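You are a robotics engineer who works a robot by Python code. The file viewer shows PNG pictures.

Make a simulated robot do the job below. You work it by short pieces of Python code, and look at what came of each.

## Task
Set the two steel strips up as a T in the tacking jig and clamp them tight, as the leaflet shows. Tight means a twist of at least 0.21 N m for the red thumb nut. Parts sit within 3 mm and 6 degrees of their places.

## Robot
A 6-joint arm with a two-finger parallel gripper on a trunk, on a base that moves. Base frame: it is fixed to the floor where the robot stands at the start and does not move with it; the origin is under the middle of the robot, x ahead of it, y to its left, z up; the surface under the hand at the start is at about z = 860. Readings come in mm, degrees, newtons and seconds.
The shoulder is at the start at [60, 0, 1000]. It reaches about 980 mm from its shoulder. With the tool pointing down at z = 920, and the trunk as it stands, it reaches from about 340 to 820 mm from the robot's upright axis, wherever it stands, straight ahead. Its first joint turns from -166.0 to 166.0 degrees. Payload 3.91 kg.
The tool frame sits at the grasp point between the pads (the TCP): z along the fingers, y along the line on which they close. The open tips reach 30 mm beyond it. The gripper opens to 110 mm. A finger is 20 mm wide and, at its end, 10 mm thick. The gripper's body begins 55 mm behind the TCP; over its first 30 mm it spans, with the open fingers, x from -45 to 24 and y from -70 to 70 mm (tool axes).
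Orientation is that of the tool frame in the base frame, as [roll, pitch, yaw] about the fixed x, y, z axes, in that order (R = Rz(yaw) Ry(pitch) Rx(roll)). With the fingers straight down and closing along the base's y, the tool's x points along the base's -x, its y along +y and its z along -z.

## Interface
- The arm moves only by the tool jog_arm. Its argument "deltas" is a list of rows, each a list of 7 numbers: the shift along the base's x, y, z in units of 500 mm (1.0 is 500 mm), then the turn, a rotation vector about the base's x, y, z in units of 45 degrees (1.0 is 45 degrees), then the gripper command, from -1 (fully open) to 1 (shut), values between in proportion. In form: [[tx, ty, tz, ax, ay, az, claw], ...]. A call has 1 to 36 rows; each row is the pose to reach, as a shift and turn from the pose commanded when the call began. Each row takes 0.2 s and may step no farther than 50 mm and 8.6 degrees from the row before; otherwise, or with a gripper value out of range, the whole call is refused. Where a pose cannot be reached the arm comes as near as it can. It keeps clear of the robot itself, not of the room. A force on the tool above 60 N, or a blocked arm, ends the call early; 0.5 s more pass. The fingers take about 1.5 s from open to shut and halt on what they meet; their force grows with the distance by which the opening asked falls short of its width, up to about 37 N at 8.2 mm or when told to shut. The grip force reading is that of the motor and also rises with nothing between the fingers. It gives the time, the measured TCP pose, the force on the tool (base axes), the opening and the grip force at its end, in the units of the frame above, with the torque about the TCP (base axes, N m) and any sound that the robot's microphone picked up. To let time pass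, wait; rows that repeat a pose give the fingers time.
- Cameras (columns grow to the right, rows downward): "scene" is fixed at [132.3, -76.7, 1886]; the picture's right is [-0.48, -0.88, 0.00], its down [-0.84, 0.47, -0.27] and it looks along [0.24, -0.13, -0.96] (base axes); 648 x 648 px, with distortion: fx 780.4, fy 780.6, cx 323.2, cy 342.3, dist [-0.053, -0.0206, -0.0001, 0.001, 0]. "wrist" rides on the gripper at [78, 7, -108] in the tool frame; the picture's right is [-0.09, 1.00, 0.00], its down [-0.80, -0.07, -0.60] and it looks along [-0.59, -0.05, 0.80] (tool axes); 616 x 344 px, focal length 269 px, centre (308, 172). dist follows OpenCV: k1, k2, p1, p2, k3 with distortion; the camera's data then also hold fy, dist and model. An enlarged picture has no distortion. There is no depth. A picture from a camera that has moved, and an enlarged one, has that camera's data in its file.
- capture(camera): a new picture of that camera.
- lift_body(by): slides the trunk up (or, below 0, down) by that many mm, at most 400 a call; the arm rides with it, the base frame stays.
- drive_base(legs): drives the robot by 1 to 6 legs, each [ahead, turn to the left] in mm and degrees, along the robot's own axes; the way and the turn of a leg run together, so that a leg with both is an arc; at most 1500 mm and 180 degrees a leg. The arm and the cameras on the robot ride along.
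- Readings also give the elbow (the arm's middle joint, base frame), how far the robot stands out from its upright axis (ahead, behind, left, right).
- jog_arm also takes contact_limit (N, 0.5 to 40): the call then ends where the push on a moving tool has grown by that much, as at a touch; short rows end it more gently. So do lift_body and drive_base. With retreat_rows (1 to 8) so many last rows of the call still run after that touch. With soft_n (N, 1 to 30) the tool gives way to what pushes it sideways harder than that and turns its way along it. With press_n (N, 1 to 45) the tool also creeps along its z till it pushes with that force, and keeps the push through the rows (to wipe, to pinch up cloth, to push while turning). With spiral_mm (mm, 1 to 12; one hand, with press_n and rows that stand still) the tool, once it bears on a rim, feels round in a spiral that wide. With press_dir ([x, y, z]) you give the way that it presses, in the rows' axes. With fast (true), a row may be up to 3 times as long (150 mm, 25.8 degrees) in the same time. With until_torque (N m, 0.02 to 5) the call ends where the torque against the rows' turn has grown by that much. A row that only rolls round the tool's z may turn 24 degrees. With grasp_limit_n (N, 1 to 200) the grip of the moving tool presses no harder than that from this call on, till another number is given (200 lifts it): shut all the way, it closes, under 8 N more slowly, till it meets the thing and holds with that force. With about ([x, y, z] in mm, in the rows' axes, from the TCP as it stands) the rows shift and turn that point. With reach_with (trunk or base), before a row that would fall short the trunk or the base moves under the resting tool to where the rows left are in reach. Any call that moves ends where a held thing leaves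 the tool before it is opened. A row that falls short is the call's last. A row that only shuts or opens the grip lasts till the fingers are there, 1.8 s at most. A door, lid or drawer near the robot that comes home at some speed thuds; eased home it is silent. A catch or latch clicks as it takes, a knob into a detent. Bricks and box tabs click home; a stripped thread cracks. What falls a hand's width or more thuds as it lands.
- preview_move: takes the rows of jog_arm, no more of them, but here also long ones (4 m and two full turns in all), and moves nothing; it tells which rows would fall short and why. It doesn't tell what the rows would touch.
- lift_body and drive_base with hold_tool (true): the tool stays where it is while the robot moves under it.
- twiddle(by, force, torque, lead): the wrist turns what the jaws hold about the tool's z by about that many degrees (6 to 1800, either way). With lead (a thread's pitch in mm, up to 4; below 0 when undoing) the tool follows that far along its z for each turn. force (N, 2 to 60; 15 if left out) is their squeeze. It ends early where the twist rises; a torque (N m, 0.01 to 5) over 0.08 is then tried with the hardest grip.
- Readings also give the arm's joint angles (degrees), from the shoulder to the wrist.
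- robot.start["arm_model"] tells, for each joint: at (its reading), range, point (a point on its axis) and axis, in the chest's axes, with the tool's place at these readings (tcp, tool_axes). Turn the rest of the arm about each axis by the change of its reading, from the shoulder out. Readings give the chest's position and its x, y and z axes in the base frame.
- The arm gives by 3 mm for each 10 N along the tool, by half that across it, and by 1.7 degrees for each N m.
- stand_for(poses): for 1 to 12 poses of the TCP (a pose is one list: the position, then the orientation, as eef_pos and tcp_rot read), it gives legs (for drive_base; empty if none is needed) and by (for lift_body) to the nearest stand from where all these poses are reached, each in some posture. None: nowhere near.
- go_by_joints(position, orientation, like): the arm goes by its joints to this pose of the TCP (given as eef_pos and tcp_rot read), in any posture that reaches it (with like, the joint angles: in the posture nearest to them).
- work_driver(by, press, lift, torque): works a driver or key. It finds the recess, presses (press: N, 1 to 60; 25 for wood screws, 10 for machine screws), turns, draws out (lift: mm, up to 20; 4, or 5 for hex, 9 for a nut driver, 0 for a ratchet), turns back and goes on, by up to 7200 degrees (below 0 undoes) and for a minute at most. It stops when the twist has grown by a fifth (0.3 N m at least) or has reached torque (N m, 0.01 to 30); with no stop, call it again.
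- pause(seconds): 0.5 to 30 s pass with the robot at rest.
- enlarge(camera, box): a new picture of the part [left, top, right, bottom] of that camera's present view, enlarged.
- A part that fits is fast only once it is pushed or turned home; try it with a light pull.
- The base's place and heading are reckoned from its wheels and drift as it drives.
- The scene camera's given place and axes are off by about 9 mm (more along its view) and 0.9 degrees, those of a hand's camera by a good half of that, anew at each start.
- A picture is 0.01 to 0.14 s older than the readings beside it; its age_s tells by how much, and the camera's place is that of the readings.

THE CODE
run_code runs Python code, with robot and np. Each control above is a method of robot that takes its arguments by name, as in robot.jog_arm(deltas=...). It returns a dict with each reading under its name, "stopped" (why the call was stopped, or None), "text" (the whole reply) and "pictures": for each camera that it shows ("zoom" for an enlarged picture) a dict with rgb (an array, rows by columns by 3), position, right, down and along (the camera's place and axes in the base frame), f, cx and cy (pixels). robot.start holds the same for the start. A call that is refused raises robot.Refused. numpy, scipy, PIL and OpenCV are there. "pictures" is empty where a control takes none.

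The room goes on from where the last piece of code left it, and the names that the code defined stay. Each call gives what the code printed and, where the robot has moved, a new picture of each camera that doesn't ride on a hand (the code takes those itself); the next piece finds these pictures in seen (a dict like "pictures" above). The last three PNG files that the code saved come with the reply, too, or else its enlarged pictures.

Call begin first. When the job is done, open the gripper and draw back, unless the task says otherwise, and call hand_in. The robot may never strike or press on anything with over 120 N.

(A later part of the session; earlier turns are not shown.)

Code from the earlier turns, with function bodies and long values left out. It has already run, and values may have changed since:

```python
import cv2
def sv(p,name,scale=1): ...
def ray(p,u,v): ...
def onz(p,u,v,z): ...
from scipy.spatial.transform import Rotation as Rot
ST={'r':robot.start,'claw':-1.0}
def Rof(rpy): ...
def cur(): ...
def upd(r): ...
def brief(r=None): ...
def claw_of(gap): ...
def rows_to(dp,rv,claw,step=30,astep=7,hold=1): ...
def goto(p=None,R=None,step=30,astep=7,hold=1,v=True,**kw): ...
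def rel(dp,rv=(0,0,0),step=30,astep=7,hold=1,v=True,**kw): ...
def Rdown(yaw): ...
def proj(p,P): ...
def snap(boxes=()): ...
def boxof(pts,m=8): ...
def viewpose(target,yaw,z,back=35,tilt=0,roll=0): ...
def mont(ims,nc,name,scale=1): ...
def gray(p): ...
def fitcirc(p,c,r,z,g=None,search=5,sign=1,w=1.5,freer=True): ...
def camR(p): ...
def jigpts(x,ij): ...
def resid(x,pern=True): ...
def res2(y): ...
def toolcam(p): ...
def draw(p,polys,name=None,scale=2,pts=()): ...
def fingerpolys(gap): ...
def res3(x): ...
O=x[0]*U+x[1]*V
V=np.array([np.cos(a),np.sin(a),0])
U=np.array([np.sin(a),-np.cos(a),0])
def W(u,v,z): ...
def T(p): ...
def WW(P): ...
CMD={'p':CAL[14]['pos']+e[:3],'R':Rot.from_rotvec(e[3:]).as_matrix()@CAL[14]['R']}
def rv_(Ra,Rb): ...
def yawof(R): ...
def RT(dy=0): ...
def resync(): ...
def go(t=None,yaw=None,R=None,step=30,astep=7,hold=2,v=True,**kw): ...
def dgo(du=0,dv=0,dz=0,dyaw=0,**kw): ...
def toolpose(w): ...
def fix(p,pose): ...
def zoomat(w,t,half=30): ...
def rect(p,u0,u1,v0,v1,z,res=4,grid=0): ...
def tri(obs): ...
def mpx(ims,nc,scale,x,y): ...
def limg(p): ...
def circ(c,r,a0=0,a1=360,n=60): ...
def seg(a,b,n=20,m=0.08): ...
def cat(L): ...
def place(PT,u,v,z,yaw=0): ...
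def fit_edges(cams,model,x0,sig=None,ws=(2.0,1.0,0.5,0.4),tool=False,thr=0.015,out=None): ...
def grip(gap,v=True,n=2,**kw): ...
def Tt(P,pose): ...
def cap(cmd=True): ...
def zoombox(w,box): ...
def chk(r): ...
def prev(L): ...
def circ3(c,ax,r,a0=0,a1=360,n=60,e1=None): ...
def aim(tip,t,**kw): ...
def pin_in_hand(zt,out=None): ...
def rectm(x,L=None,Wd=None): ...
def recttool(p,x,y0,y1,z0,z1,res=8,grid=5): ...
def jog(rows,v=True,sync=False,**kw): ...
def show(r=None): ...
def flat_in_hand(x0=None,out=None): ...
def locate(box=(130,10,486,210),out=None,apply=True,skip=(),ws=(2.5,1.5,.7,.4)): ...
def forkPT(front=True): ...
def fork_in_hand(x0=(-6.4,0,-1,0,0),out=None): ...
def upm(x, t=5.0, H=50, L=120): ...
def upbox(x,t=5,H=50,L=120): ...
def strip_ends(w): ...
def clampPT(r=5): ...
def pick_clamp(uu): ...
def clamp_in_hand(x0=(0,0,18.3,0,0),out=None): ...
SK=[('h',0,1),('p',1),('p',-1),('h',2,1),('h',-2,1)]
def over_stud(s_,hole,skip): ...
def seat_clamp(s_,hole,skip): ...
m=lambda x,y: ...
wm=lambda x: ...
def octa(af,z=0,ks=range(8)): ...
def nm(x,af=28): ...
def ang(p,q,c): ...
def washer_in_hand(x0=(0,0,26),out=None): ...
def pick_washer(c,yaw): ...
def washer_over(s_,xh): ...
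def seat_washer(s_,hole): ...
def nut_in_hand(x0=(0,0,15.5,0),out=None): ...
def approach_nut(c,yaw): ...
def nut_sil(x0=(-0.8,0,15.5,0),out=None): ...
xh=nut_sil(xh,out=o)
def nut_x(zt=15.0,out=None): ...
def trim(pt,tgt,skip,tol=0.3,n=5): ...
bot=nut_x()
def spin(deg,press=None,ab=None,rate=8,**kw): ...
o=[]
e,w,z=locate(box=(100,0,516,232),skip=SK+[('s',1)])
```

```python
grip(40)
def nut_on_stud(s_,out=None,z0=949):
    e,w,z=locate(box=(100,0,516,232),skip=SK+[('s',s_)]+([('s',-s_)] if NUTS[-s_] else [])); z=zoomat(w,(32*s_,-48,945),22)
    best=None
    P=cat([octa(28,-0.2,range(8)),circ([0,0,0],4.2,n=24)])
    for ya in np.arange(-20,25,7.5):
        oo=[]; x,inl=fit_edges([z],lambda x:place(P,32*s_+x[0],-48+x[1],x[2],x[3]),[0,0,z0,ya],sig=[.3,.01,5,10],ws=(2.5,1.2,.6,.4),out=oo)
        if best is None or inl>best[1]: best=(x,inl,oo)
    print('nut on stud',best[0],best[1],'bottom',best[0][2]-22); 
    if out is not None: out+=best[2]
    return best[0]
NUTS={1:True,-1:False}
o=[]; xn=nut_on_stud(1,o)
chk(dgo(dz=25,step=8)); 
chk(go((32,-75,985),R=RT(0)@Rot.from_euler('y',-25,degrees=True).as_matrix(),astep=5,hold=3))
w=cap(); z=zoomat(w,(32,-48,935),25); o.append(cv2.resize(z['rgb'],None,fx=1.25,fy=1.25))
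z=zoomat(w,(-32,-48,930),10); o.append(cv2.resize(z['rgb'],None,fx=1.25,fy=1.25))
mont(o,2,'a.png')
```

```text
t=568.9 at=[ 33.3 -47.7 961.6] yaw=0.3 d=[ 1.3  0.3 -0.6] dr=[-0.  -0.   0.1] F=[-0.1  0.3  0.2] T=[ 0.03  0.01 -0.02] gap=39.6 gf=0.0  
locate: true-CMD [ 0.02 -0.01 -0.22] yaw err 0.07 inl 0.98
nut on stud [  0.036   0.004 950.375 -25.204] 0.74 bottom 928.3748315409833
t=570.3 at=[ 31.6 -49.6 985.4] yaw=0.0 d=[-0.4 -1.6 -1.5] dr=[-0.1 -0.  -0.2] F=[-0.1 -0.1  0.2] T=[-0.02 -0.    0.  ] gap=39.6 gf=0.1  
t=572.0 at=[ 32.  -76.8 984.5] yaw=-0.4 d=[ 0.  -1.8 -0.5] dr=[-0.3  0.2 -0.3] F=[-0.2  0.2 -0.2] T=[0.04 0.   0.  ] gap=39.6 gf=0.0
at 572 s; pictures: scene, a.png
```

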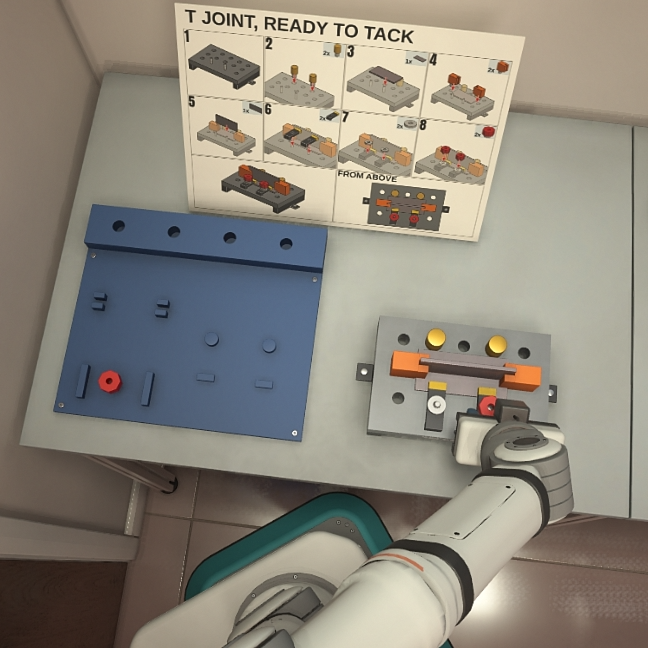

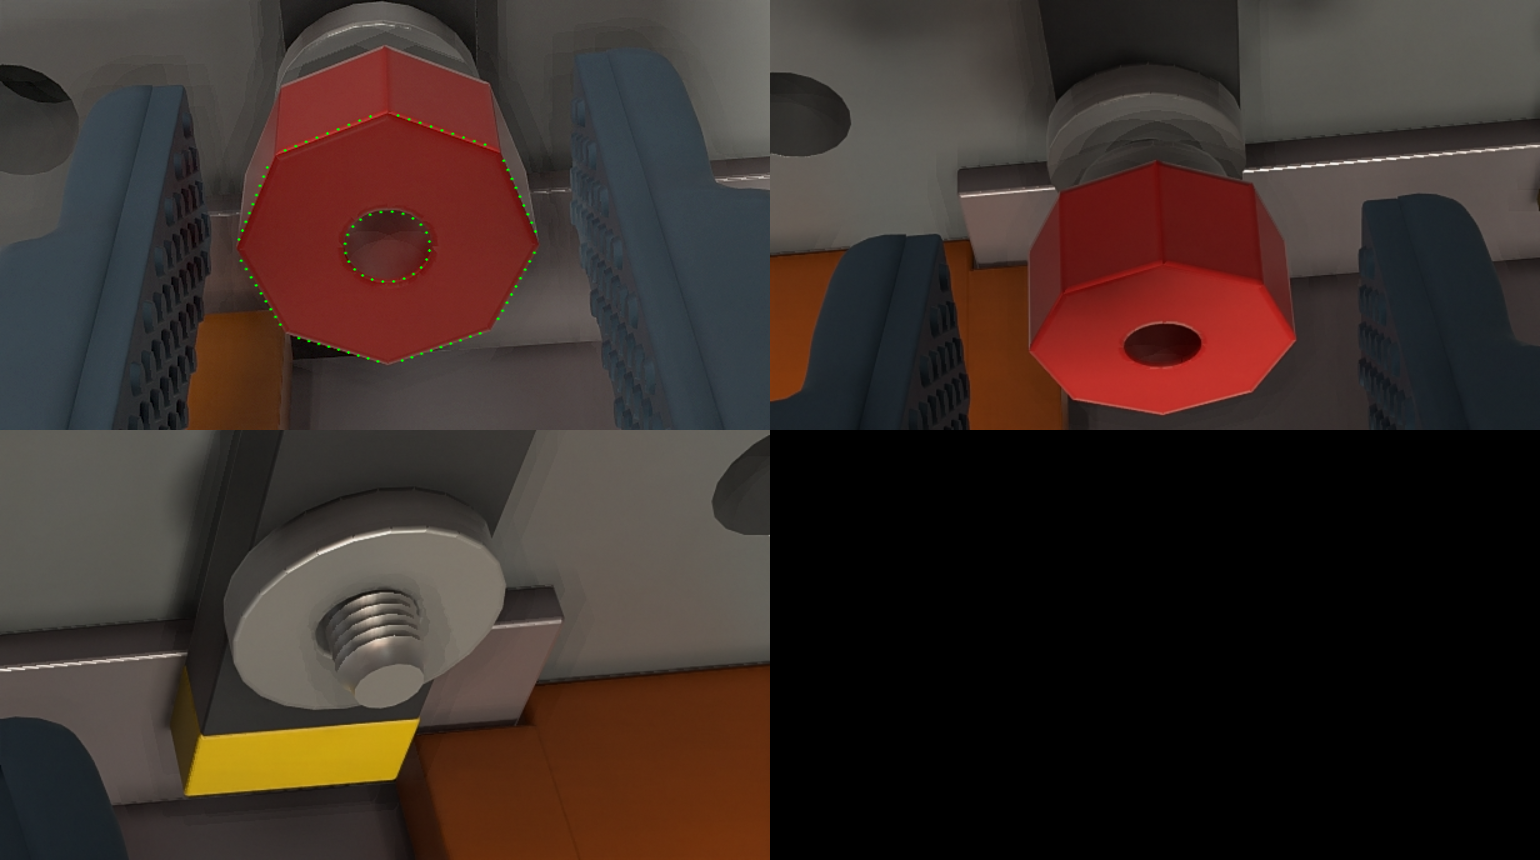

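```python
chk(go((32,-48,990),0,astep=5)); chk(go((32,-48,965.5),0,step=6,contact_limit=4))
SKR=SK+[('s',1)]
trim(np.array([0,0,15.]),(32,-48,950.5),SKR)
chk(dgo(dyaw=19.8,hold=2))
r=upd(robot.twiddle(by=360,force=15,lead=1.25)); resync(); show(r); print(r['text'])
```

```text
t=573.5 at=[ 33.  -49.3 989.3] yaw=-0.4 d=[ 1.  -1.3 -0.7] dr=[-0.5  0.  -0.4] F=[ 0.1 -0.2  0. ] T=[ 0.01 -0.01 -0.01] gap=39.6 gf=0.0  
t=575.1 at=[ 31.4 -48.6 962.9] yaw=-0.4 d=[-0.6 -0.6 -2.6] dr=[-0.4  0.  -0.4] F=[ 0.1  0.1 -0. ] T=[0.05 0.02 0.  ] gap=39.6 gf=0.1  
locate: true-CMD [-0.33 -1.1  -2.09] yaw err 0.02 inl 0.93
  point at [ 31.664 -49.21  948.412]
locate: true-CMD [-0.56  0.15  0.42] yaw err -0.03 inl 0.95
  point at [ 31.439 -47.844 950.916]
locate: true-CMD [0.59 0.22 0.12] yaw err -0.03 inl 0.93
  point at [ 32.434 -47.728 950.749]
locate: true-CMD [-0.59  0.09 -0.02] yaw err 0.01 inl 0.96
  point at [ 31.524 -47.831 950.552]
locate: true-CMD [-0.33  0.12  0.03] yaw err 0.01 inl 0.96
  point at [ 31.524 -47.834 950.547]
t=580.1 at=[ 32.  -48.5 964.7] yaw=19.7 d=[ 0.5 -0.8 -0.8] dr=[-0.5 -0.1 -0.1] F=[-0.  -0.1 -0.6] T=[0.02 0.03 0.02] gap=39.6 gf=0.0  
t=598.6 at=[ 32.3 -48.4 964.1] yaw=-160.6 d=[0. 0. 0.] dr=[0. 0. 0.] F=[-0.1  0.1  0.1] T=[-0.01  0.01 -0.01] gap=42.0 gf=0.1  fingers rolled: 360.0 | strokes: 3
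clock: 598.6
eef_pos: [187.7, -348.0, 964.1]
tcp_rot: [-179.6, -0.2, -16.3]
contact_force: [-0.1, 0.2, 0.3]
mean force: [0.14, 0.08, 0.08]
ft_torque: [0.01, 0.0, -0.01]
finger_gap: 42.0
finger_force: 0.1
joint angles: [70.0, 5.6, 0.0, 127.5, 0.5, 47.3, 126.0]
elbow: [86.5, -71.4, 1392.8]
trunk travel left (down, up): [-425.0, 185.0]
robot x, y, heading: [-1.8, -2.0, -0.1]
stands out: [287.0, 260.0, 263.0, 410.0]
chest position: [-0.2, -0.2, 1000.0]
chest axes: [[1.0, 0.0, 0.0], [0.0, 1.0, 0.0], [0.0, 0.0, 1.0]]
fingers rolled: 360.0
strokes: 3
at 599 s; pictures: scene, 765_zoom.png, 768_zoom.png, 771_zoom.png
```

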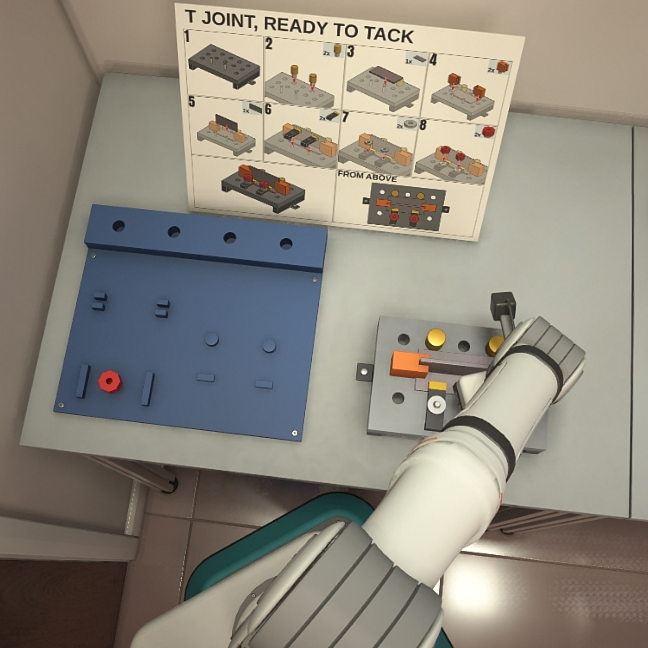

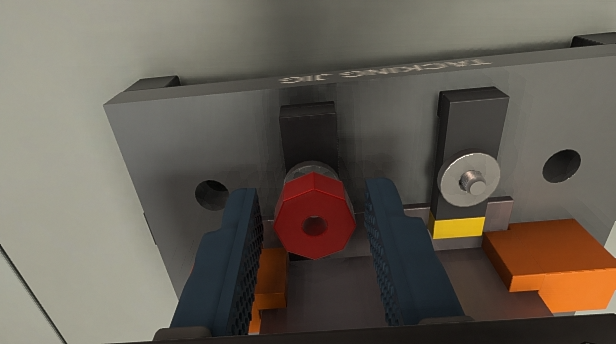

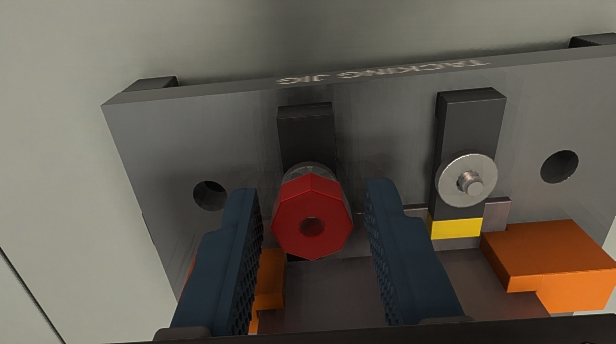

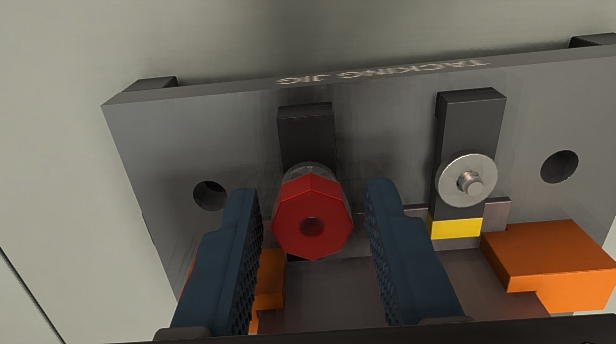

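```python
def unwind(to=0):
    y=yawof(CMD['R']); j=ST['r']['joint angles'][-1]
    d=to-y
    # keep to the side the wrist has room on
    while j-d>165: d+=360
    while j-d<-165: d-=360
    n=int(np.ceil(abs(d)/15)) or 1
    rows=[[0,0,0,0,0,float(d*k/n/45),ST['claw']] for k in range(1,n+1)]; rows+=[rows[-1]]*3
    return chk(jog(rows))
ST['claw']=claw_of(42); unwind(0)
o=[]; xn=nut_on_stud(1,o); mont(o,2,'a.png')
```

```text
t=601.5 at=[ 32.4 -48.  964.3] yaw=-0.4 d=[0.1 0.3 0.2] dr=[ 0.3  0.2 -0.4] F=[ 0.   0.1 -0.1] T=[0.03 0.02 0.03] gap=42.0 gf=0.2  
locate: true-CMD [-0.07  1.06  0.28] yaw err 0.08 inl 0.93
nut on stud [ -0.079   0.006 949.271 -26.833] 0.74 bottom 927.2707060011105
at 602 s; pictures: scene, a.png
```

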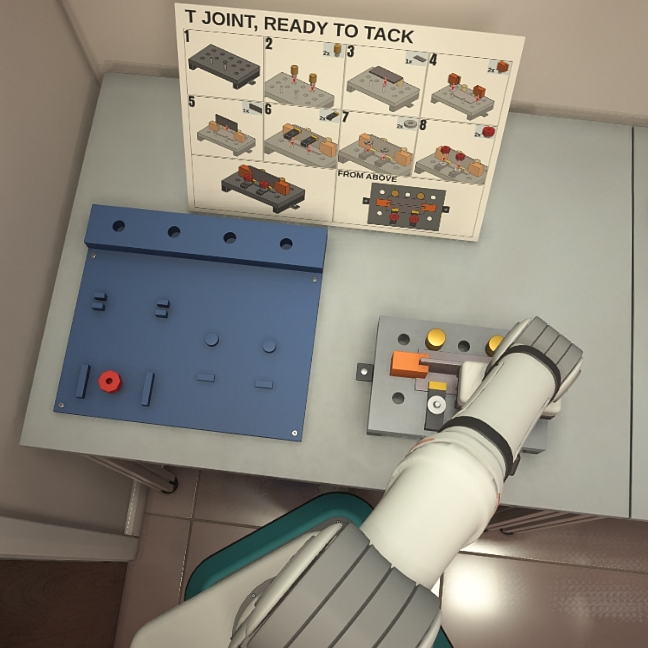

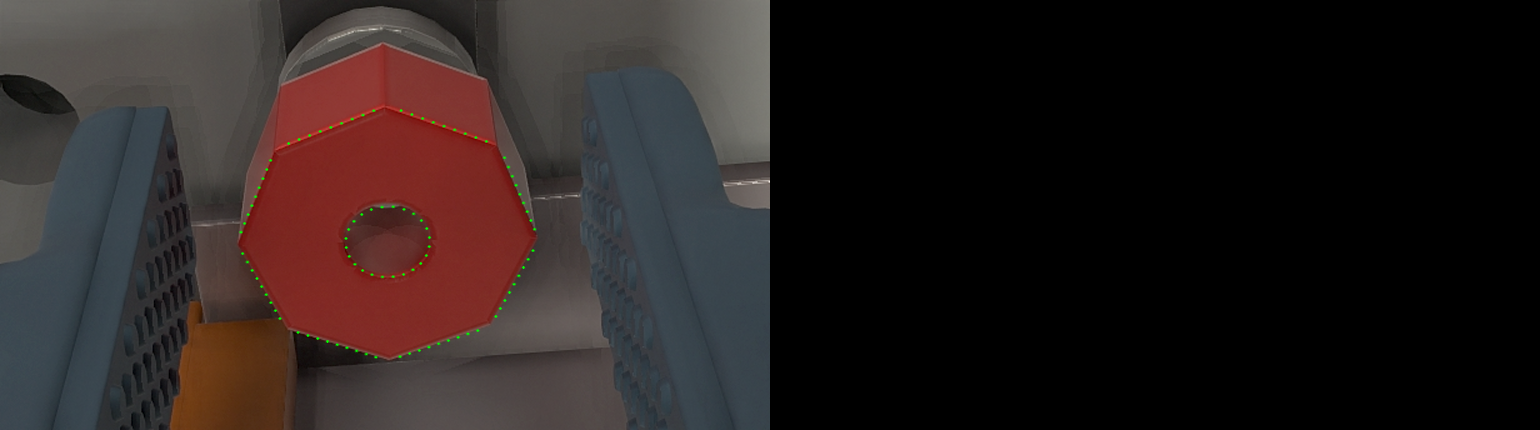

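```python
trim(np.array([0,0,15.]),(32,-48,949.3),SKR,tol=0.45,n=3)
chk(dgo(dyaw=xn[3]+45-yawof(cur()[1]),hold=2))
r=upd(robot.twiddle(by=1200,force=15,lead=1.25)); resync(); show(r)
ST['claw']=claw_of(42); unwind(0)
o=[]; xn=nut_on_stud(1,o,947); w=cap(); o.append(cv2.resize(zoombox(w,[100,0,516,232])['rgb'],None,fx=1.25,fy=1.25)); mont(o,2,'a.png')
```

```text
locate: true-CMD [-0.  0. -0.] yaw err 0.08 inl 0.95
  point at [ 32.258 -47.256 949.374]
locate: true-CMD [0.22 0.55 0.09] yaw err 0.01 inl 0.92
  point at [ 32.295 -47.218 949.416]
locate: true-CMD [ 0.37 -0.46 -0.06] yaw err 0.01 inl 0.92
  point at [ 32.458 -48.229 949.273]
t=604.4 at=[ 33.3 -48.1 964. ] yaw=18.1 d=[ 0.9  0.2 -0.3] dr=[ 0.2  0.4 -0.4] F=[0. 0. 0.] T=[ 0.03  0.01 -0.01] gap=42.0 gf=0.0  
t=687.9 at=[ 32.6 -48.7 960. ] yaw=0.6 d=[0. 0. 0.] dr=[0. 0. 0.] F=[0.1 0.3 0.1] T=[-0.01 -0.01  0.02] gap=42.8 gf=0.1 STOP it turns too hard, or the strokes slip, at about 0.33 N m fingers rolled: 1038.0 | strokes: 10 | stopped: it turns too hard, or the strokes slip, at about 0.33 N m
t=688.8 at=[ 32.6 -48.7 959.8] yaw=-0.3 d=[ 0.   0.  -0.2] dr=[-0.   0.  -0.3] F=[-0.2  0.3  0.2] T=[0.02 0.05 0.  ] gap=42.8 gf=0.0  
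locate: true-CMD [-0.76  0.73 -0.08] yaw err -0.03 inl 0.85
nut on stud [  0.048   0.003 945.652   1.059] 0.73 bottom 923.6515920010723
at 689 s; pictures: scene, a.png
```

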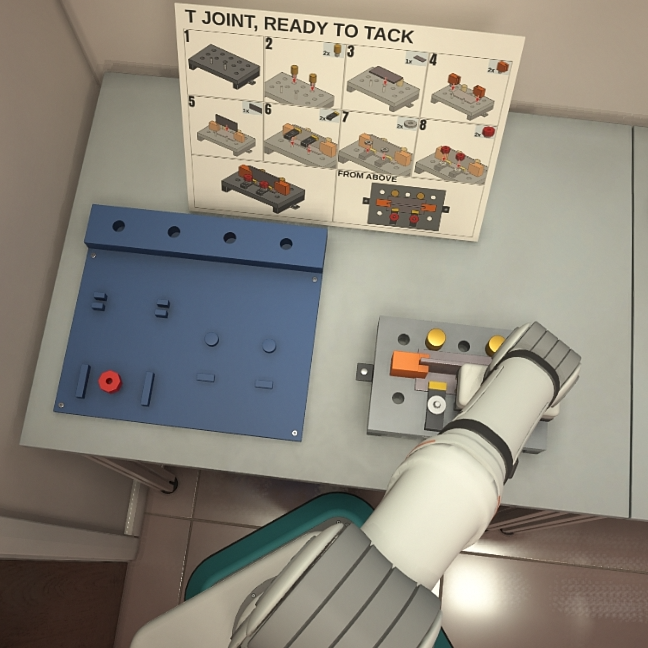

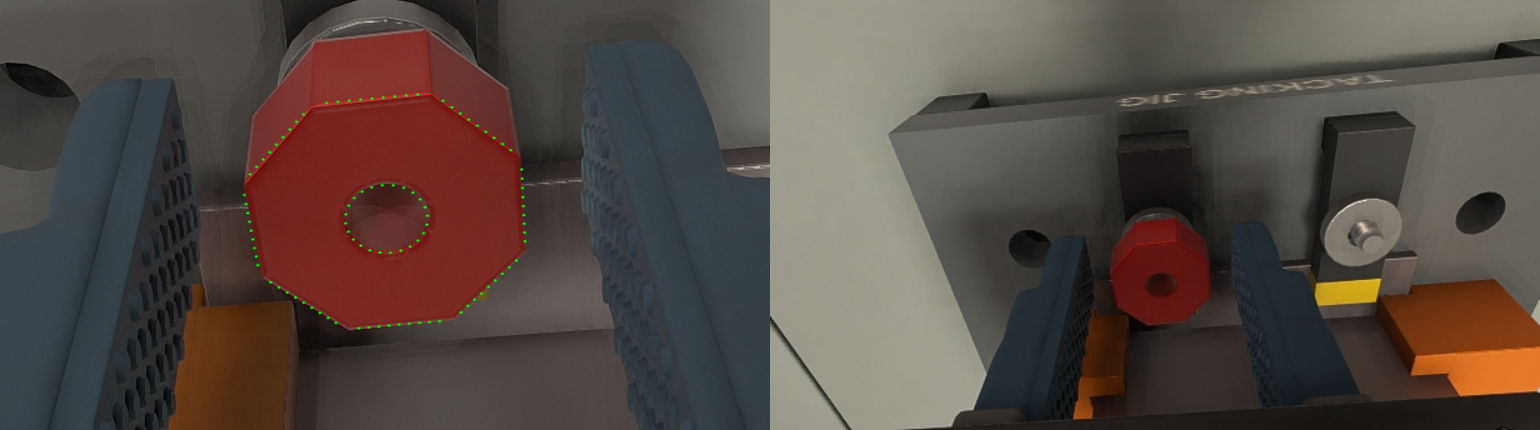

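```python
def torque_test(s_,xn,target=0.30,maxdeg=25):
    trim(np.array([0,0,15.]),(32*s_,-48,xn[2]),SK+[('s',1),('s',-1)],tol=0.45,n=3)
    ya=(xn[3]+22.5)%45-22.5
    chk(dgo(dyaw=ya-yawof(cur()[1]),hold=2,v=False))
    t0=np.mean([upd(robot.pause(seconds=0.5))['ft_torque'][2] for _ in range(4)]); print('zero',t0)
    grip(0,grasp_limit_n=200)
    for k in range(int(maxdeg)):
        r=dgo(dyaw=-1,hold=2,v=False); tq=np.mean([r['ft_torque'][2],upd(robot.pause(seconds=0.5))['ft_torque'][2]])-t0
        print(k+1,'yaw %.1f'%yawof(cur()[1]),'Tz %.3f'%tq,'gap',ST['r']['finger_gap'],r['stopped'] or '', [l for l in r['text'].split('\n') if 'sound' in l or 'heard' in l])
        if tq>=target or r['stopped']: break
    print('held',[round(upd(robot.pause(seconds=0.5))['ft_torque'][2]-t0,3) for _ in range(4)])
    grip(42); o=[]; x2=nut_on_stud(s_,o,xn[2]); return x2,o
xn2,o=torque_test(1,xn); mont(o,2,'a.png')
```

```text
locate: true-CMD [-0.   -0.01  0.01] yaw err -0.04 inl 0.96
  point at [ 31.937 -47.728 944.938]
zero 0.0125
t=692.5 at=[ 32.6 -48.7 960.2] yaw=1.0 d=[ 0.8 -0.7  0.3] dr=[ 0.2  0.  -0.3] F=[-0.1  0.1  0.1] T=[-0.    0.06  0.  ] gap=26.7 gf=36.5  
1 yaw 0.4 Tz 0.188 gap 26.7  []
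2 yaw -0.8 Tz 0.177 gap 26.7  []
3 yaw -1.6 Tz 0.182 gap 26.7  []
4 yaw -2.9 Tz 0.203 gap 26.7  []
5 yaw -3.6 Tz 0.193 gap 26.7  []
6 yaw -5.0 Tz 0.222 gap 26.7  []
7 yaw -5.8 Tz 0.193 gap 26.7  []
8 yaw -6.6 Tz 0.162 gap 26.7  []
9 yaw -7.8 Tz 0.237 gap 26.7  []
10 yaw -8.5 Tz 0.188 gap 26.7  []
11 yaw -9.8 Tz 0.207 gap 26.7  []
12 yaw -10.6 Tz 0.167 gap 26.7  []
13 yaw -11.8 Tz 0.222 gap 26.7  []
14 yaw -12.6 Tz 0.212 gap 26.7  []
15 yaw -13.8 Tz 0.222 gap 26.7  []
16 yaw -14.7 Tz 0.207 gap 26.7  []
17 yaw -15.7 Tz 0.263 gap 26.7  []
18 yaw -16.8 Tz 0.258 gap 26.7  []
19 yaw -17.8 Tz 0.253 gap 26.7  []
20 yaw -18.8 Tz 0.242 gap 26.7  []
21 yaw -19.5 Tz 0.203 gap 26.7  []
22 yaw -20.8 Tz 0.268 gap 26.7  []
23 yaw -21.6 Tz 0.227 gap 26.7  []
24 yaw -22.9 Tz 0.212 gap 26.7  []
25 yaw -23.7 Tz 0.217 gap 26.7  []
held [np.float64(0.118), np.float64(0.118), np.float64(0.128), np.float64(0.118)]
t=725.5 at=[ 32.6 -48.7 960. ] yaw=-23.8 d=[ 0.8 -0.7  0.1] dr=[-0.1  0.1 -0.1] F=[0.  0.  0.2] T=[-0.    0.02 -0.02] gap=41.9 gf=0.1  
locate: true-CMD [ 0.26 -0.47  0.49] yaw err -0.18 inl 0.72
nut on stud [  0.261   0.001 945.29  -23.303] 0.95 bottom 923.2898252926677
at 726 s; pictures: scene, a.png
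```

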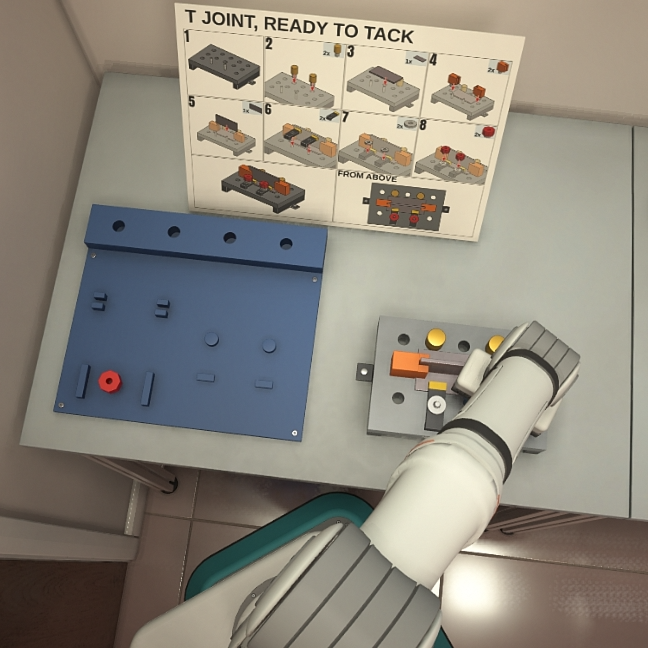

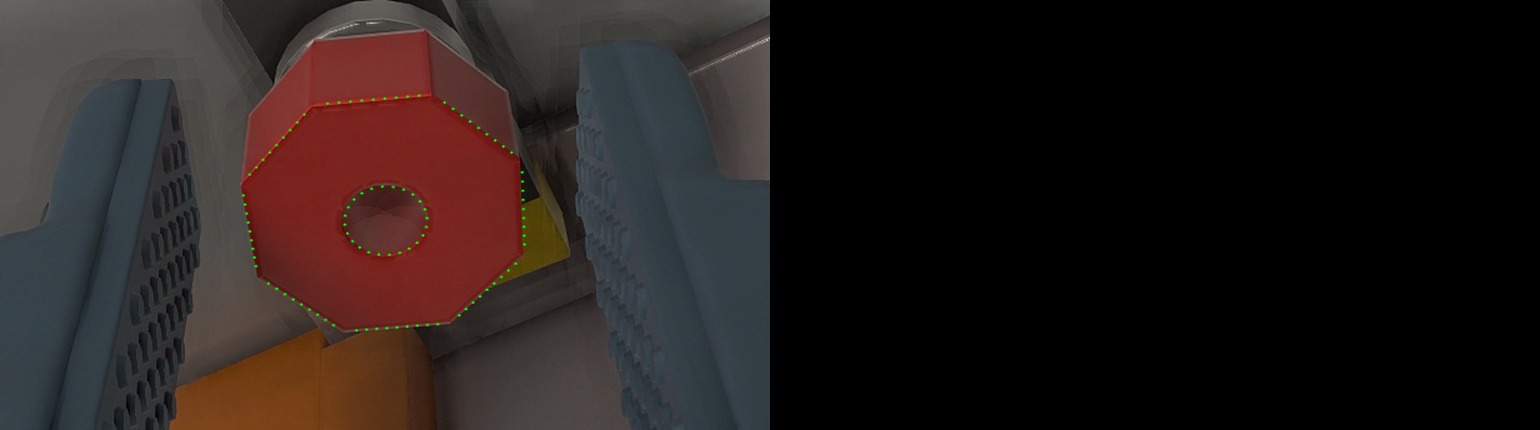

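```python
grip(0)
for k in range(4):
    r=dgo(dyaw=-2,hold=0,v=False); a_=r['ft_torque'][2]; t_=r['clock']
    b_=[upd(robot.pause(seconds=0.5))['ft_torque'][2] for _ in range(2)]
    print(t_,'yaw %.1f'%yawof(cur()[1]),a_,b_,ST['r']['finger_gap'])
grip(42); o=[]; xn3=nut_on_stud(1,o,945.5); mont(o,2,'a.png')
```

```text
t=726.5 at=[ 32.7 -48.6 959.9] yaw=-23.8 d=[ 0.6 -0.2 -0.5] dr=[-0.1  0.1 -0.1] F=[-0.1  0.1  0.3] T=[-0.01  0.02 -0.03] gap=26.6 gf=37.5  
727.0 yaw -25.5 0.52 [0.27, 0.15] 26.6
729.0 yaw -27.7 0.24 [0.15, 0.14] 26.6
730.5 yaw -28.7 0.71 [0.7, 0.65] 26.7
732.0 yaw -30.8 0.72 [0.75, 0.66] 27.2
t=734.4 at=[ 31.6 -47.1 961. ] yaw=-32.0 d=[-0.5  1.3  0.6] dr=[ 0.1 -0.1 -0.3] F=[ 0.1  0.2 -0.2] T=[-0.02  0.03  0.02] gap=42.0 gf=0.1  
locate: true-CMD [-0.46  0.06  1.05] yaw err -0.07 inl 0.64
nut on stud [  0.346   0.001 945.42  -27.128] 0.94 bottom 923.4198767052493
at 734 s; pictures: scene, a.png
```

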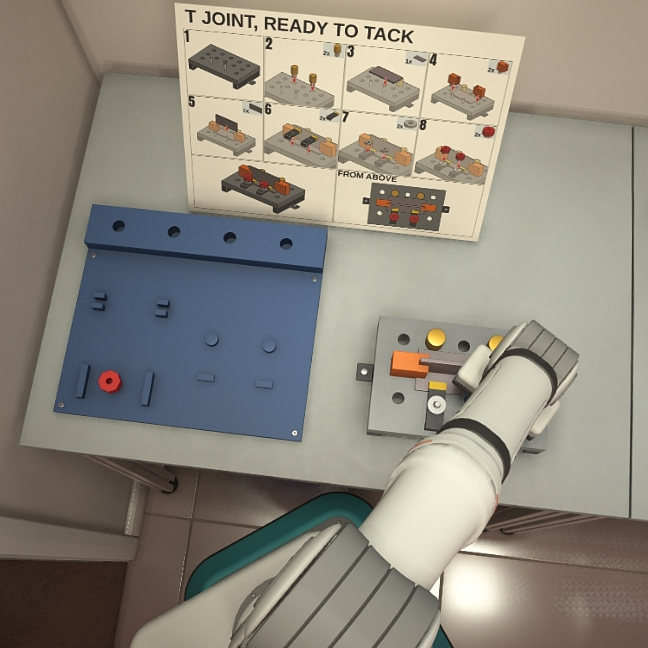

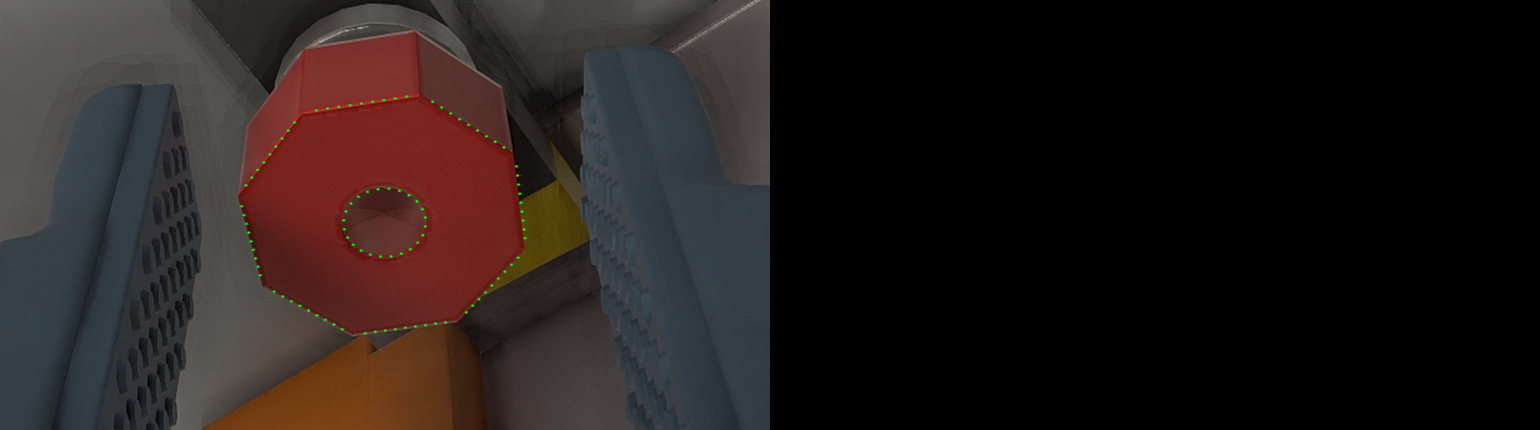

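```python
chk(dgo(dz=32,step=8)); chk(go((32,-55,992),0)); chk(go((-200,-55,985),0))
xh,o=approach_nut((-464.6,-58.6),-16.6)
for k in range(3):
    x_=nut_sil((xh[0],xh[1],15,0),out=o)
    if abs(x_[0])<0.35: break
    d=cur()[1]@np.array([x_[0]*0.7,x_[1]*0.7,0]); chk(dgo(d@U,d@V,0,hold=3))
ZN=x_[2]
mont(o[-2:],2,'a.png')
```

```text
t=735.7 at=[ 31.8 -47.  993. ] yaw=-32.0 d=[ 0.1  1.4 -0.5] dr=[ 0.1 -0.1 -0.3] F=[ 0.2 -0.   0.4] T=[ 0.02 -0.01 -0.01] gap=42.0 gf=0.1  
t=737.2 at=[ 32.9 -56.3 990.9] yaw=-0.3 d=[ 0.9 -1.3 -1.1] dr=[ 0.1 -0.1 -0.3] F=[ 0.1 -0.1  0.3] T=[-0.03 -0.03 -0.03] gap=42.0 gf=0.0  
t=739.4 at=[-199.3  -56.5  985. ] yaw=-0.6 d=[ 0.7 -1.5  0. ] dr=[ 0.1 -0.1 -0.6] F=[-0.5  0.1  0. ] T=[-0.02  0.02 -0.03] gap=42.0 gf=0.2  
t=739.8 at=[-199.2  -56.2  984.9] yaw=-0.5 d=[ 0.8 -1.2 -0.1] dr=[ 0.2 -0.1 -0.5] F=[-0.1  0.3 -0.4] T=[ 0.02  0.   -0.01] gap=42.0 gf=0.1  
t=742.2 at=[-463.6  -57.4  958.9] yaw=-16.7 d=[ 1.   1.2 -1.1] dr=[-0.2 -0.2 -0.1] F=[-0.9 -0.1 -0.3] T=[ 0.03 -0.   -0.01] gap=42.0 gf=0.1  
t=743.4 at=[-464.3  -58.6  924.4] yaw=-16.7 d=[ 0.3  0.  -0.6] dr=[-0.1 -0.1 -0.1] F=[-0.1 -0.1 -0.2] T=[0.03 0.03 0.02] gap=42.0 gf=0.1  
[-464.185  -59.074  887.19   -16.772] 0.92
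t=745.2 at=[-464.7  -57.6  901.5] yaw=-17.2 d=[-0.5  1.5 -1. ] dr=[-0.2 -0.2 -0.4] F=[ 0.2 -0.3 -0.2] T=[-0.02  0.04  0.  ] gap=42.0 gf=0.1  
nut in hand [-0.506 -0.614 15.551 -0.371] 0.9 gap 42.0
nut outline [-0.37  -0.618 15.395 -0.473] 0.93 gap 42.0
t=746.1 at=[-464.1  -59.6  900.2] yaw=-17.2 d=[-0.4 -0.6 -2.3] dr=[-0.2 -0.2 -0.4] F=[ 0.4  0.  -0.2] T=[ 0.02 -0.01 -0.02] gap=42.0 gf=0.0  
nut outline [ 0.067  0.256 15.201 -0.48 ] 0.92 gap 42.0
at 746 s; pictures: scene, a.png
```

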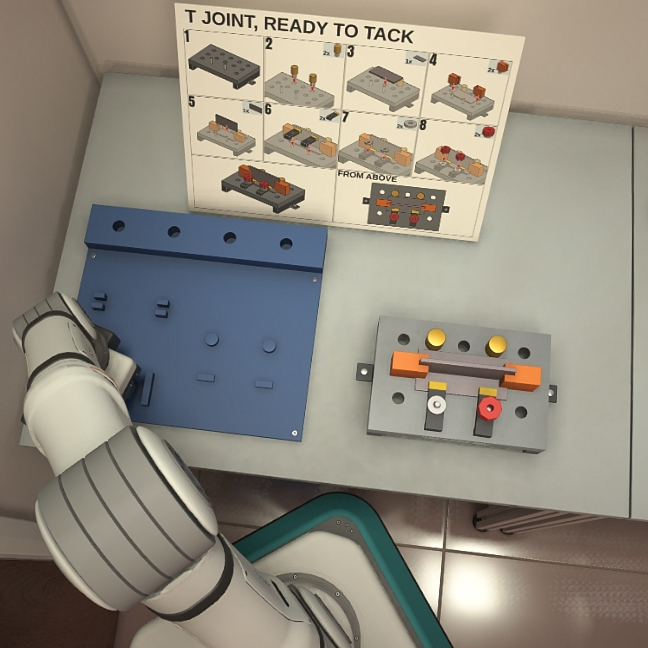

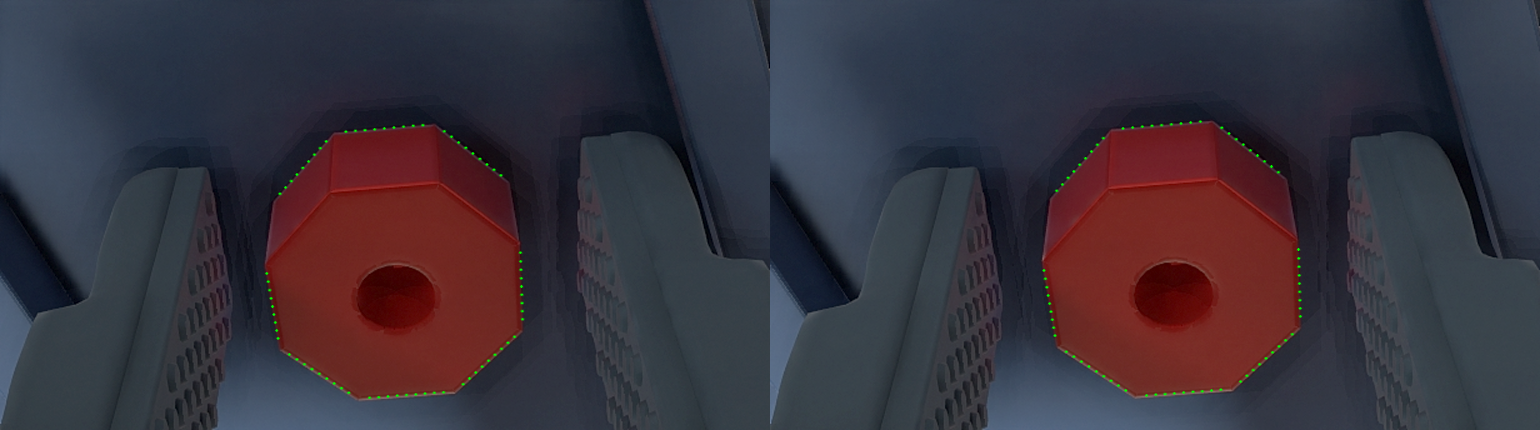

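```python
grip(0); o=[]; bot=nut_x(ZN)
chk(dgo(dz=6,step=2)); chk(dgo(dz=55,step=10)); bot=nut_x(ZN)
chk(go((-200,-55,980),0.3,step=12)); chk(go((-32,-50,980),0.3,step=12)); bot=nut_x(ZN,out=o)
chk(aim(bot,(-32,-48,932+5),step=3,hold=3))
SKL=SK+[('s',1),('s',-1)]
e,w,z=locate(box=(100,0,516,232),skip=SKL,out=o); print('nut bottom at',T(CMD['p']+w['pose'][1]@bot), T(O+w['pose'][1][:,2]))
mont(o,2,'a.png')
```

```text
t=747.1 at=[-464.1  -59.5  900.1] yaw=-17.2 d=[-0.4 -0.5 -2.4] dr=[-0.2 -0.1 -0.4] F=[ 0.2 -0.3  0.5] T=[0. 0. 0.] gap=26.8 gf=37.8  
nut [ 0.071 -0.02  -0.219] 0.94 gap 26.8
t=748.2 at=[-463.6  -59.2  907. ] yaw=-17.2 d=[ 0.1 -0.2 -1.5] dr=[-0.2 -0.1 -0.4] F=[ 0.2  0.9 -0.4] T=[0.   0.01 0.02] gap=26.8 gf=37.2  
t=749.9 at=[-464.5  -57.9  962.7] yaw=-17.2 d=[-0.8  1.1 -0.8] dr=[-0.2 -0.1 -0.4] F=[0.1 0.1 0.3] T=[ 0.03 -0.02  0.  ] gap=26.8 gf=37.3  
nut [-0.029 -0.053 -0.342] 1.06 gap 26.8
t=755.0 at=[-199.9  -54.1  979.2] yaw=-0.2 d=[ 0.1  0.9 -0.8] dr=[-0.2 -0.2 -0.5] F=[ 0.8 -0.1 -0.2] T=[-0.03 -0.04  0.01] gap=26.8 gf=36.9  
t=758.6 at=[-30.6 -48.3 979.2] yaw=-0.2 d=[ 1.4  1.7 -0.8] dr=[-0.1 -0.  -0.5] F=[ 0.4  0.2 -0.1] T=[-0.01 -0.02 -0.02] gap=26.8 gf=36.8  
nut [-0.109 -0.14   0.573] 0.98 gap 26.8
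t=759.9 at=[-31.7 -46.4 973.4] yaw=-0.2 d=[ 0.5  1.6 -0.8] dr=[-0.1 -0.  -0.5] F=[ 0.3  0.2 -0.1] T=[-0.01 -0.01  0.  ] gap=26.8 gf=36.3  
locate: true-CMD [-0.06  0.62 -0.69] yaw err 0.01 inl 1.06
nut bottom at [-31.997 -47.365 936.314] [ 0.002 -0.001 -1.   ]
at 760 s; pictures: scene, a.png
```

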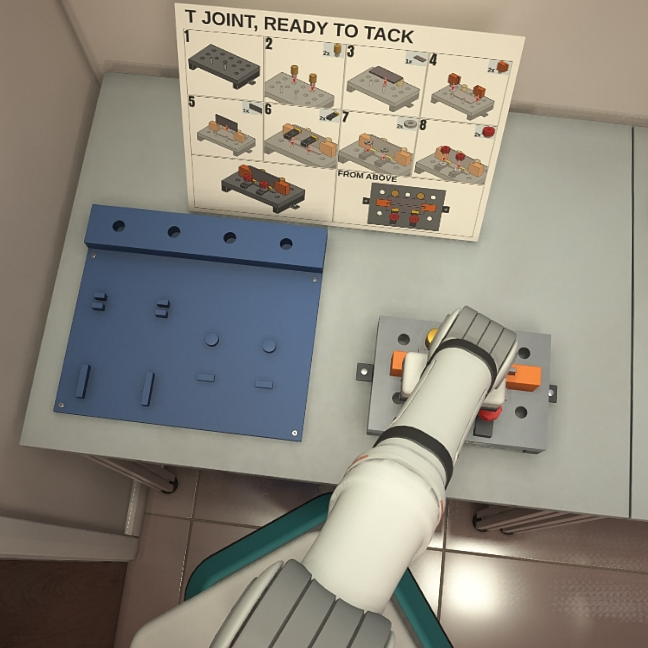

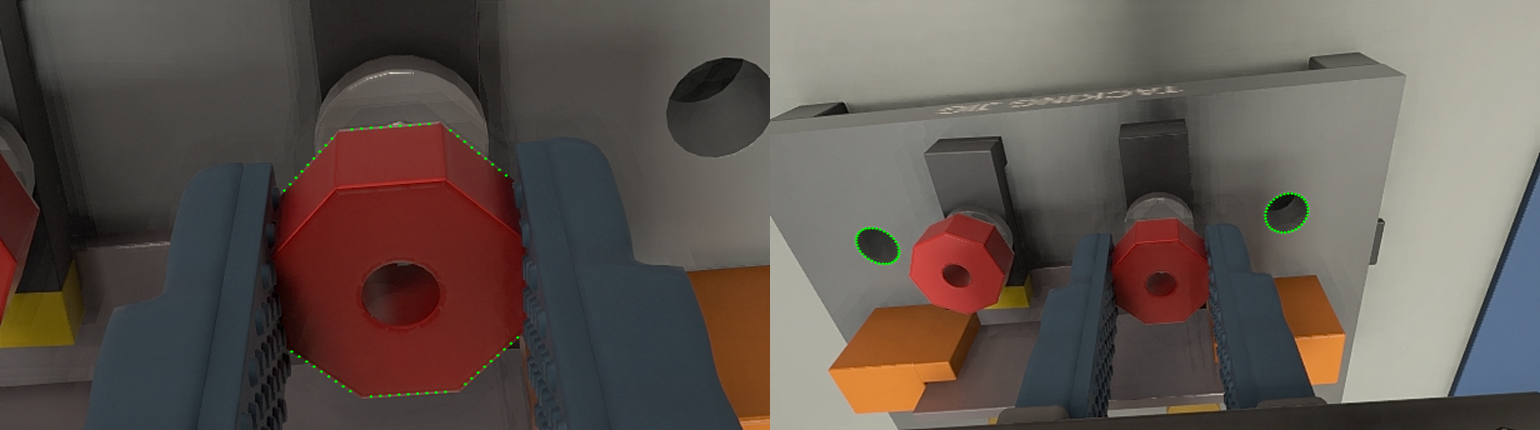

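```python
chk(aim(bot,(-32,-47.9,934),step=1.5,hold=3,contact_limit=3))
trim(bot,(-32,-48,934),SKL,tol=0.35)
r=dgo(dz=-8,step=0.4,contact_limit=3)
e,w,z=locate(box=(100,0,516,232),skip=SKL,apply=False); d=T(w['pose'][0]+w['pose'][1]@bot); print('nut bottom at',d); nut_x(ZN)
if d[2]<930:
    r=spin(-170,press=4,until_torque=0.15)
    grip(42); unwind(0); NUTS[-1]=True
    o=[]; xn=nut_on_stud(-1,o,950); mont(o,2,'a.png')
```

```text
t=761.1 at=[-32.2 -48.8 970.9] yaw=-0.2 d=[-0.1 -0.9 -0.3] dr=[-0.1 -0.  -0.5] F=[ 0.  -0.1 -0.4] T=[0.01 0.01 0.  ] gap=26.8 gf=37.1  
locate: true-CMD [ 0.11 -0.53 -0.24] yaw err -0.08 inl 1.06
  point at [-31.832 -48.405 933.756]
locate: true-CMD [ 0.09  0.8  -0.29] yaw err 0.03 inl 1.06
  point at [-31.891 -47.316 933.636]
locate: true-CMD [ 0.17 -0.57  0.51] yaw err -0.01 inl 1.06
  point at [-31.797 -48.404 934.406]
locate: true-CMD [-0.06  0.82 -0.01] yaw err 0.07 inl 1.06
  point at [-31.963 -47.258 934.11 ]
locate: true-CMD [ 0.17 -0.55 -0.13] yaw err 0.04 inl 1.06
  point at [-31.83  -48.36  933.906]
t=767.7 at=[-32.5 -47.6 968.1] yaw=-0.2 d=[-0.4  0.8  0. ] dr=[ 0.  -0.1 -0.5] F=[ 0.1  3.1 -1.2] T=[0.08 0.03 0.01] gap=26.8 gf=36.6 STOP stopped in row 12: the force on the tool changed by as much as was asked; the commanded pose now lies on the row's line, as far along as the tool got 
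locate: true-CMD [ 0.06  0.44 -1.29] yaw err -0.01 inl 1.06
nut bottom at [-31.764 -47.834 929.614]
nut [-0.295 -0.069  0.178] 0.74 gap 26.8
t=772.7 at=[-32.  -47.2 964.2] yaw=-169.7 d=[0. 0. 0.] dr=[0. 0. 0.] F=[1.6 0.6 4.4] T=[0.04 0.03 0.07] gap=26.8 gf=36.7  
t=773.7 at=[-31.5 -48.6 963.1] yaw=-170.3 d=[ 0.6 -1.5 -1.1] dr=[ 0.1  0.  -0.6] F=[-0.   0.2  1.1] T=[ 0.   -0.02  0.01] gap=41.7 gf=0.0  
t=776.8 at=[-31.5 -48.8 963.5] yaw=-0.3 d=[ 0.5 -1.6 -0.7] dr=[ 0.1  0.1 -0.3] F=[-0.5  0.1  0.1] T=[ 0.02 -0.02 -0.03] gap=41.7 gf=0.0  
locate: true-CMD [-0.09 -1.49 -0.59] yaw err 0.01 inl 1.01
nut on stud [ -0.036   0.004 950.206 -36.699] 0.77 bottom 928.2055814538992
at 777 s; pictures: scene, a.png
```

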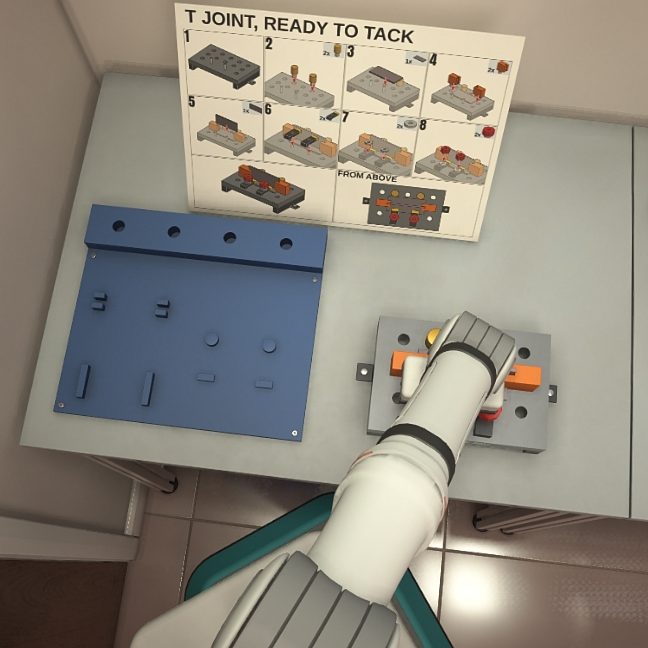

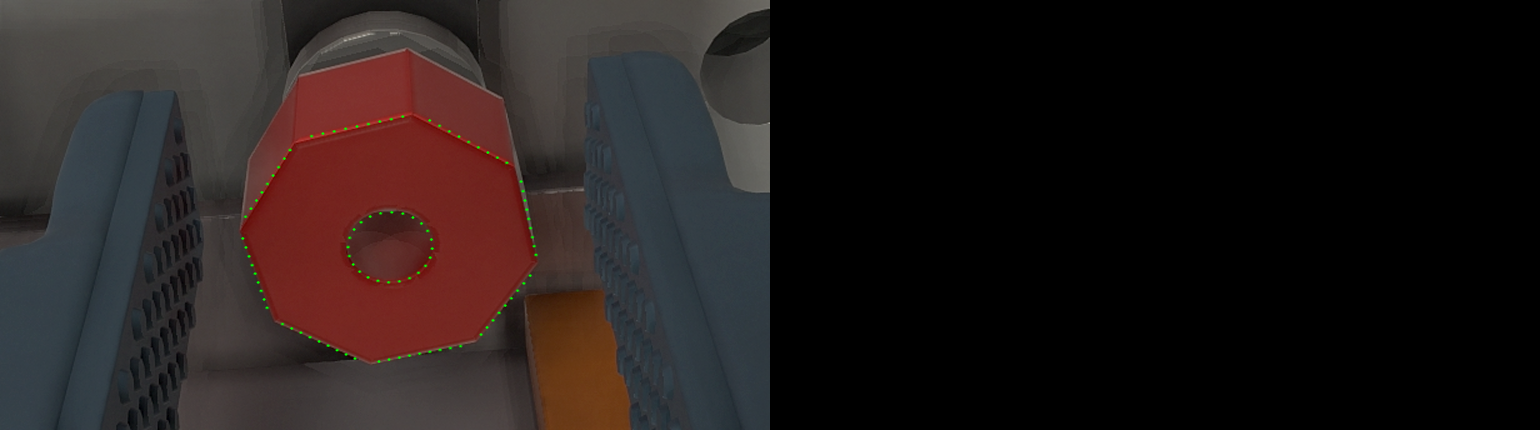

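```python
trim(np.array([0,0,15.]),(-32,-48,950.2),SKL,tol=0.45,n=4)
chk(dgo(dyaw=xn[3]+45-yawof(cur()[1]),hold=2))
r=upd(robot.twiddle(by=1600,force=15,lead=1.25)); resync(); show(r)
ST['claw']=claw_of(42); unwind(0)
o=[]; xn=nut_on_stud(-1,o,946); w=cap(); o.append(cv2.resize(zoombox(w,[100,0,516,232])['rgb'],None,fx=1.25,fy=1.25)); mont(o,2,'a.png')
```

```text
locate: true-CMD [ 0. -0.  0.] yaw err 0.01 inl 1.01
  point at [-32.133 -48.635 948.613]
locate: true-CMD [ 0.05 -0.42 -0.19] yaw err 0.04 inl 1.03
  point at [-32.006 -48.606 949.532]
locate: true-CMD [-0.02 -0.44 -0.51] yaw err 0.04 inl 1.03
  point at [-32.019 -48.628 949.492]
locate: true-CMD [-0.26  0.6   0.27] yaw err -0.01 inl 1.06
  point at [-32.246 -47.596 950.26 ]
t=780.4 at=[-31.5 -46.7 965.2] yaw=8.2 d=[ 0.7  0.9 -0.1] dr=[-0.1  0.1 -0.4] F=[ 0.2  0.2 -0. ] T=[ 0.03 -0.    0.  ] gap=41.7 gf=0.0  
t=840.5 at=[-30.5 -48.2 961.6] yaw=-171.9 d=[0. 0. 0.] dr=[0. 0. 0.] F=[0.1 0.2 0. ] T=[0.04 0.02 0.02] gap=42.5 gf=0.0  fingers rolled: 1080.0 | strokes: 7
t=843.6 at=[-31.2 -47.7 962.5] yaw=0.0 d=[-0.7  0.5  0.9] dr=[-0.   0.4  0. ] F=[ 0.5 -0.   0.2] T=[0.   0.01 0.02] gap=42.5 gf=0.1  
locate: true-CMD [-0.77  0.56  0.55] yaw err 0.06 inl 1.06
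nut on stud [  0.082  -0.001 946.727   6.963] 0.83 bottom 924.7266901995724
at 844 s; pictures: scene, a.png
```

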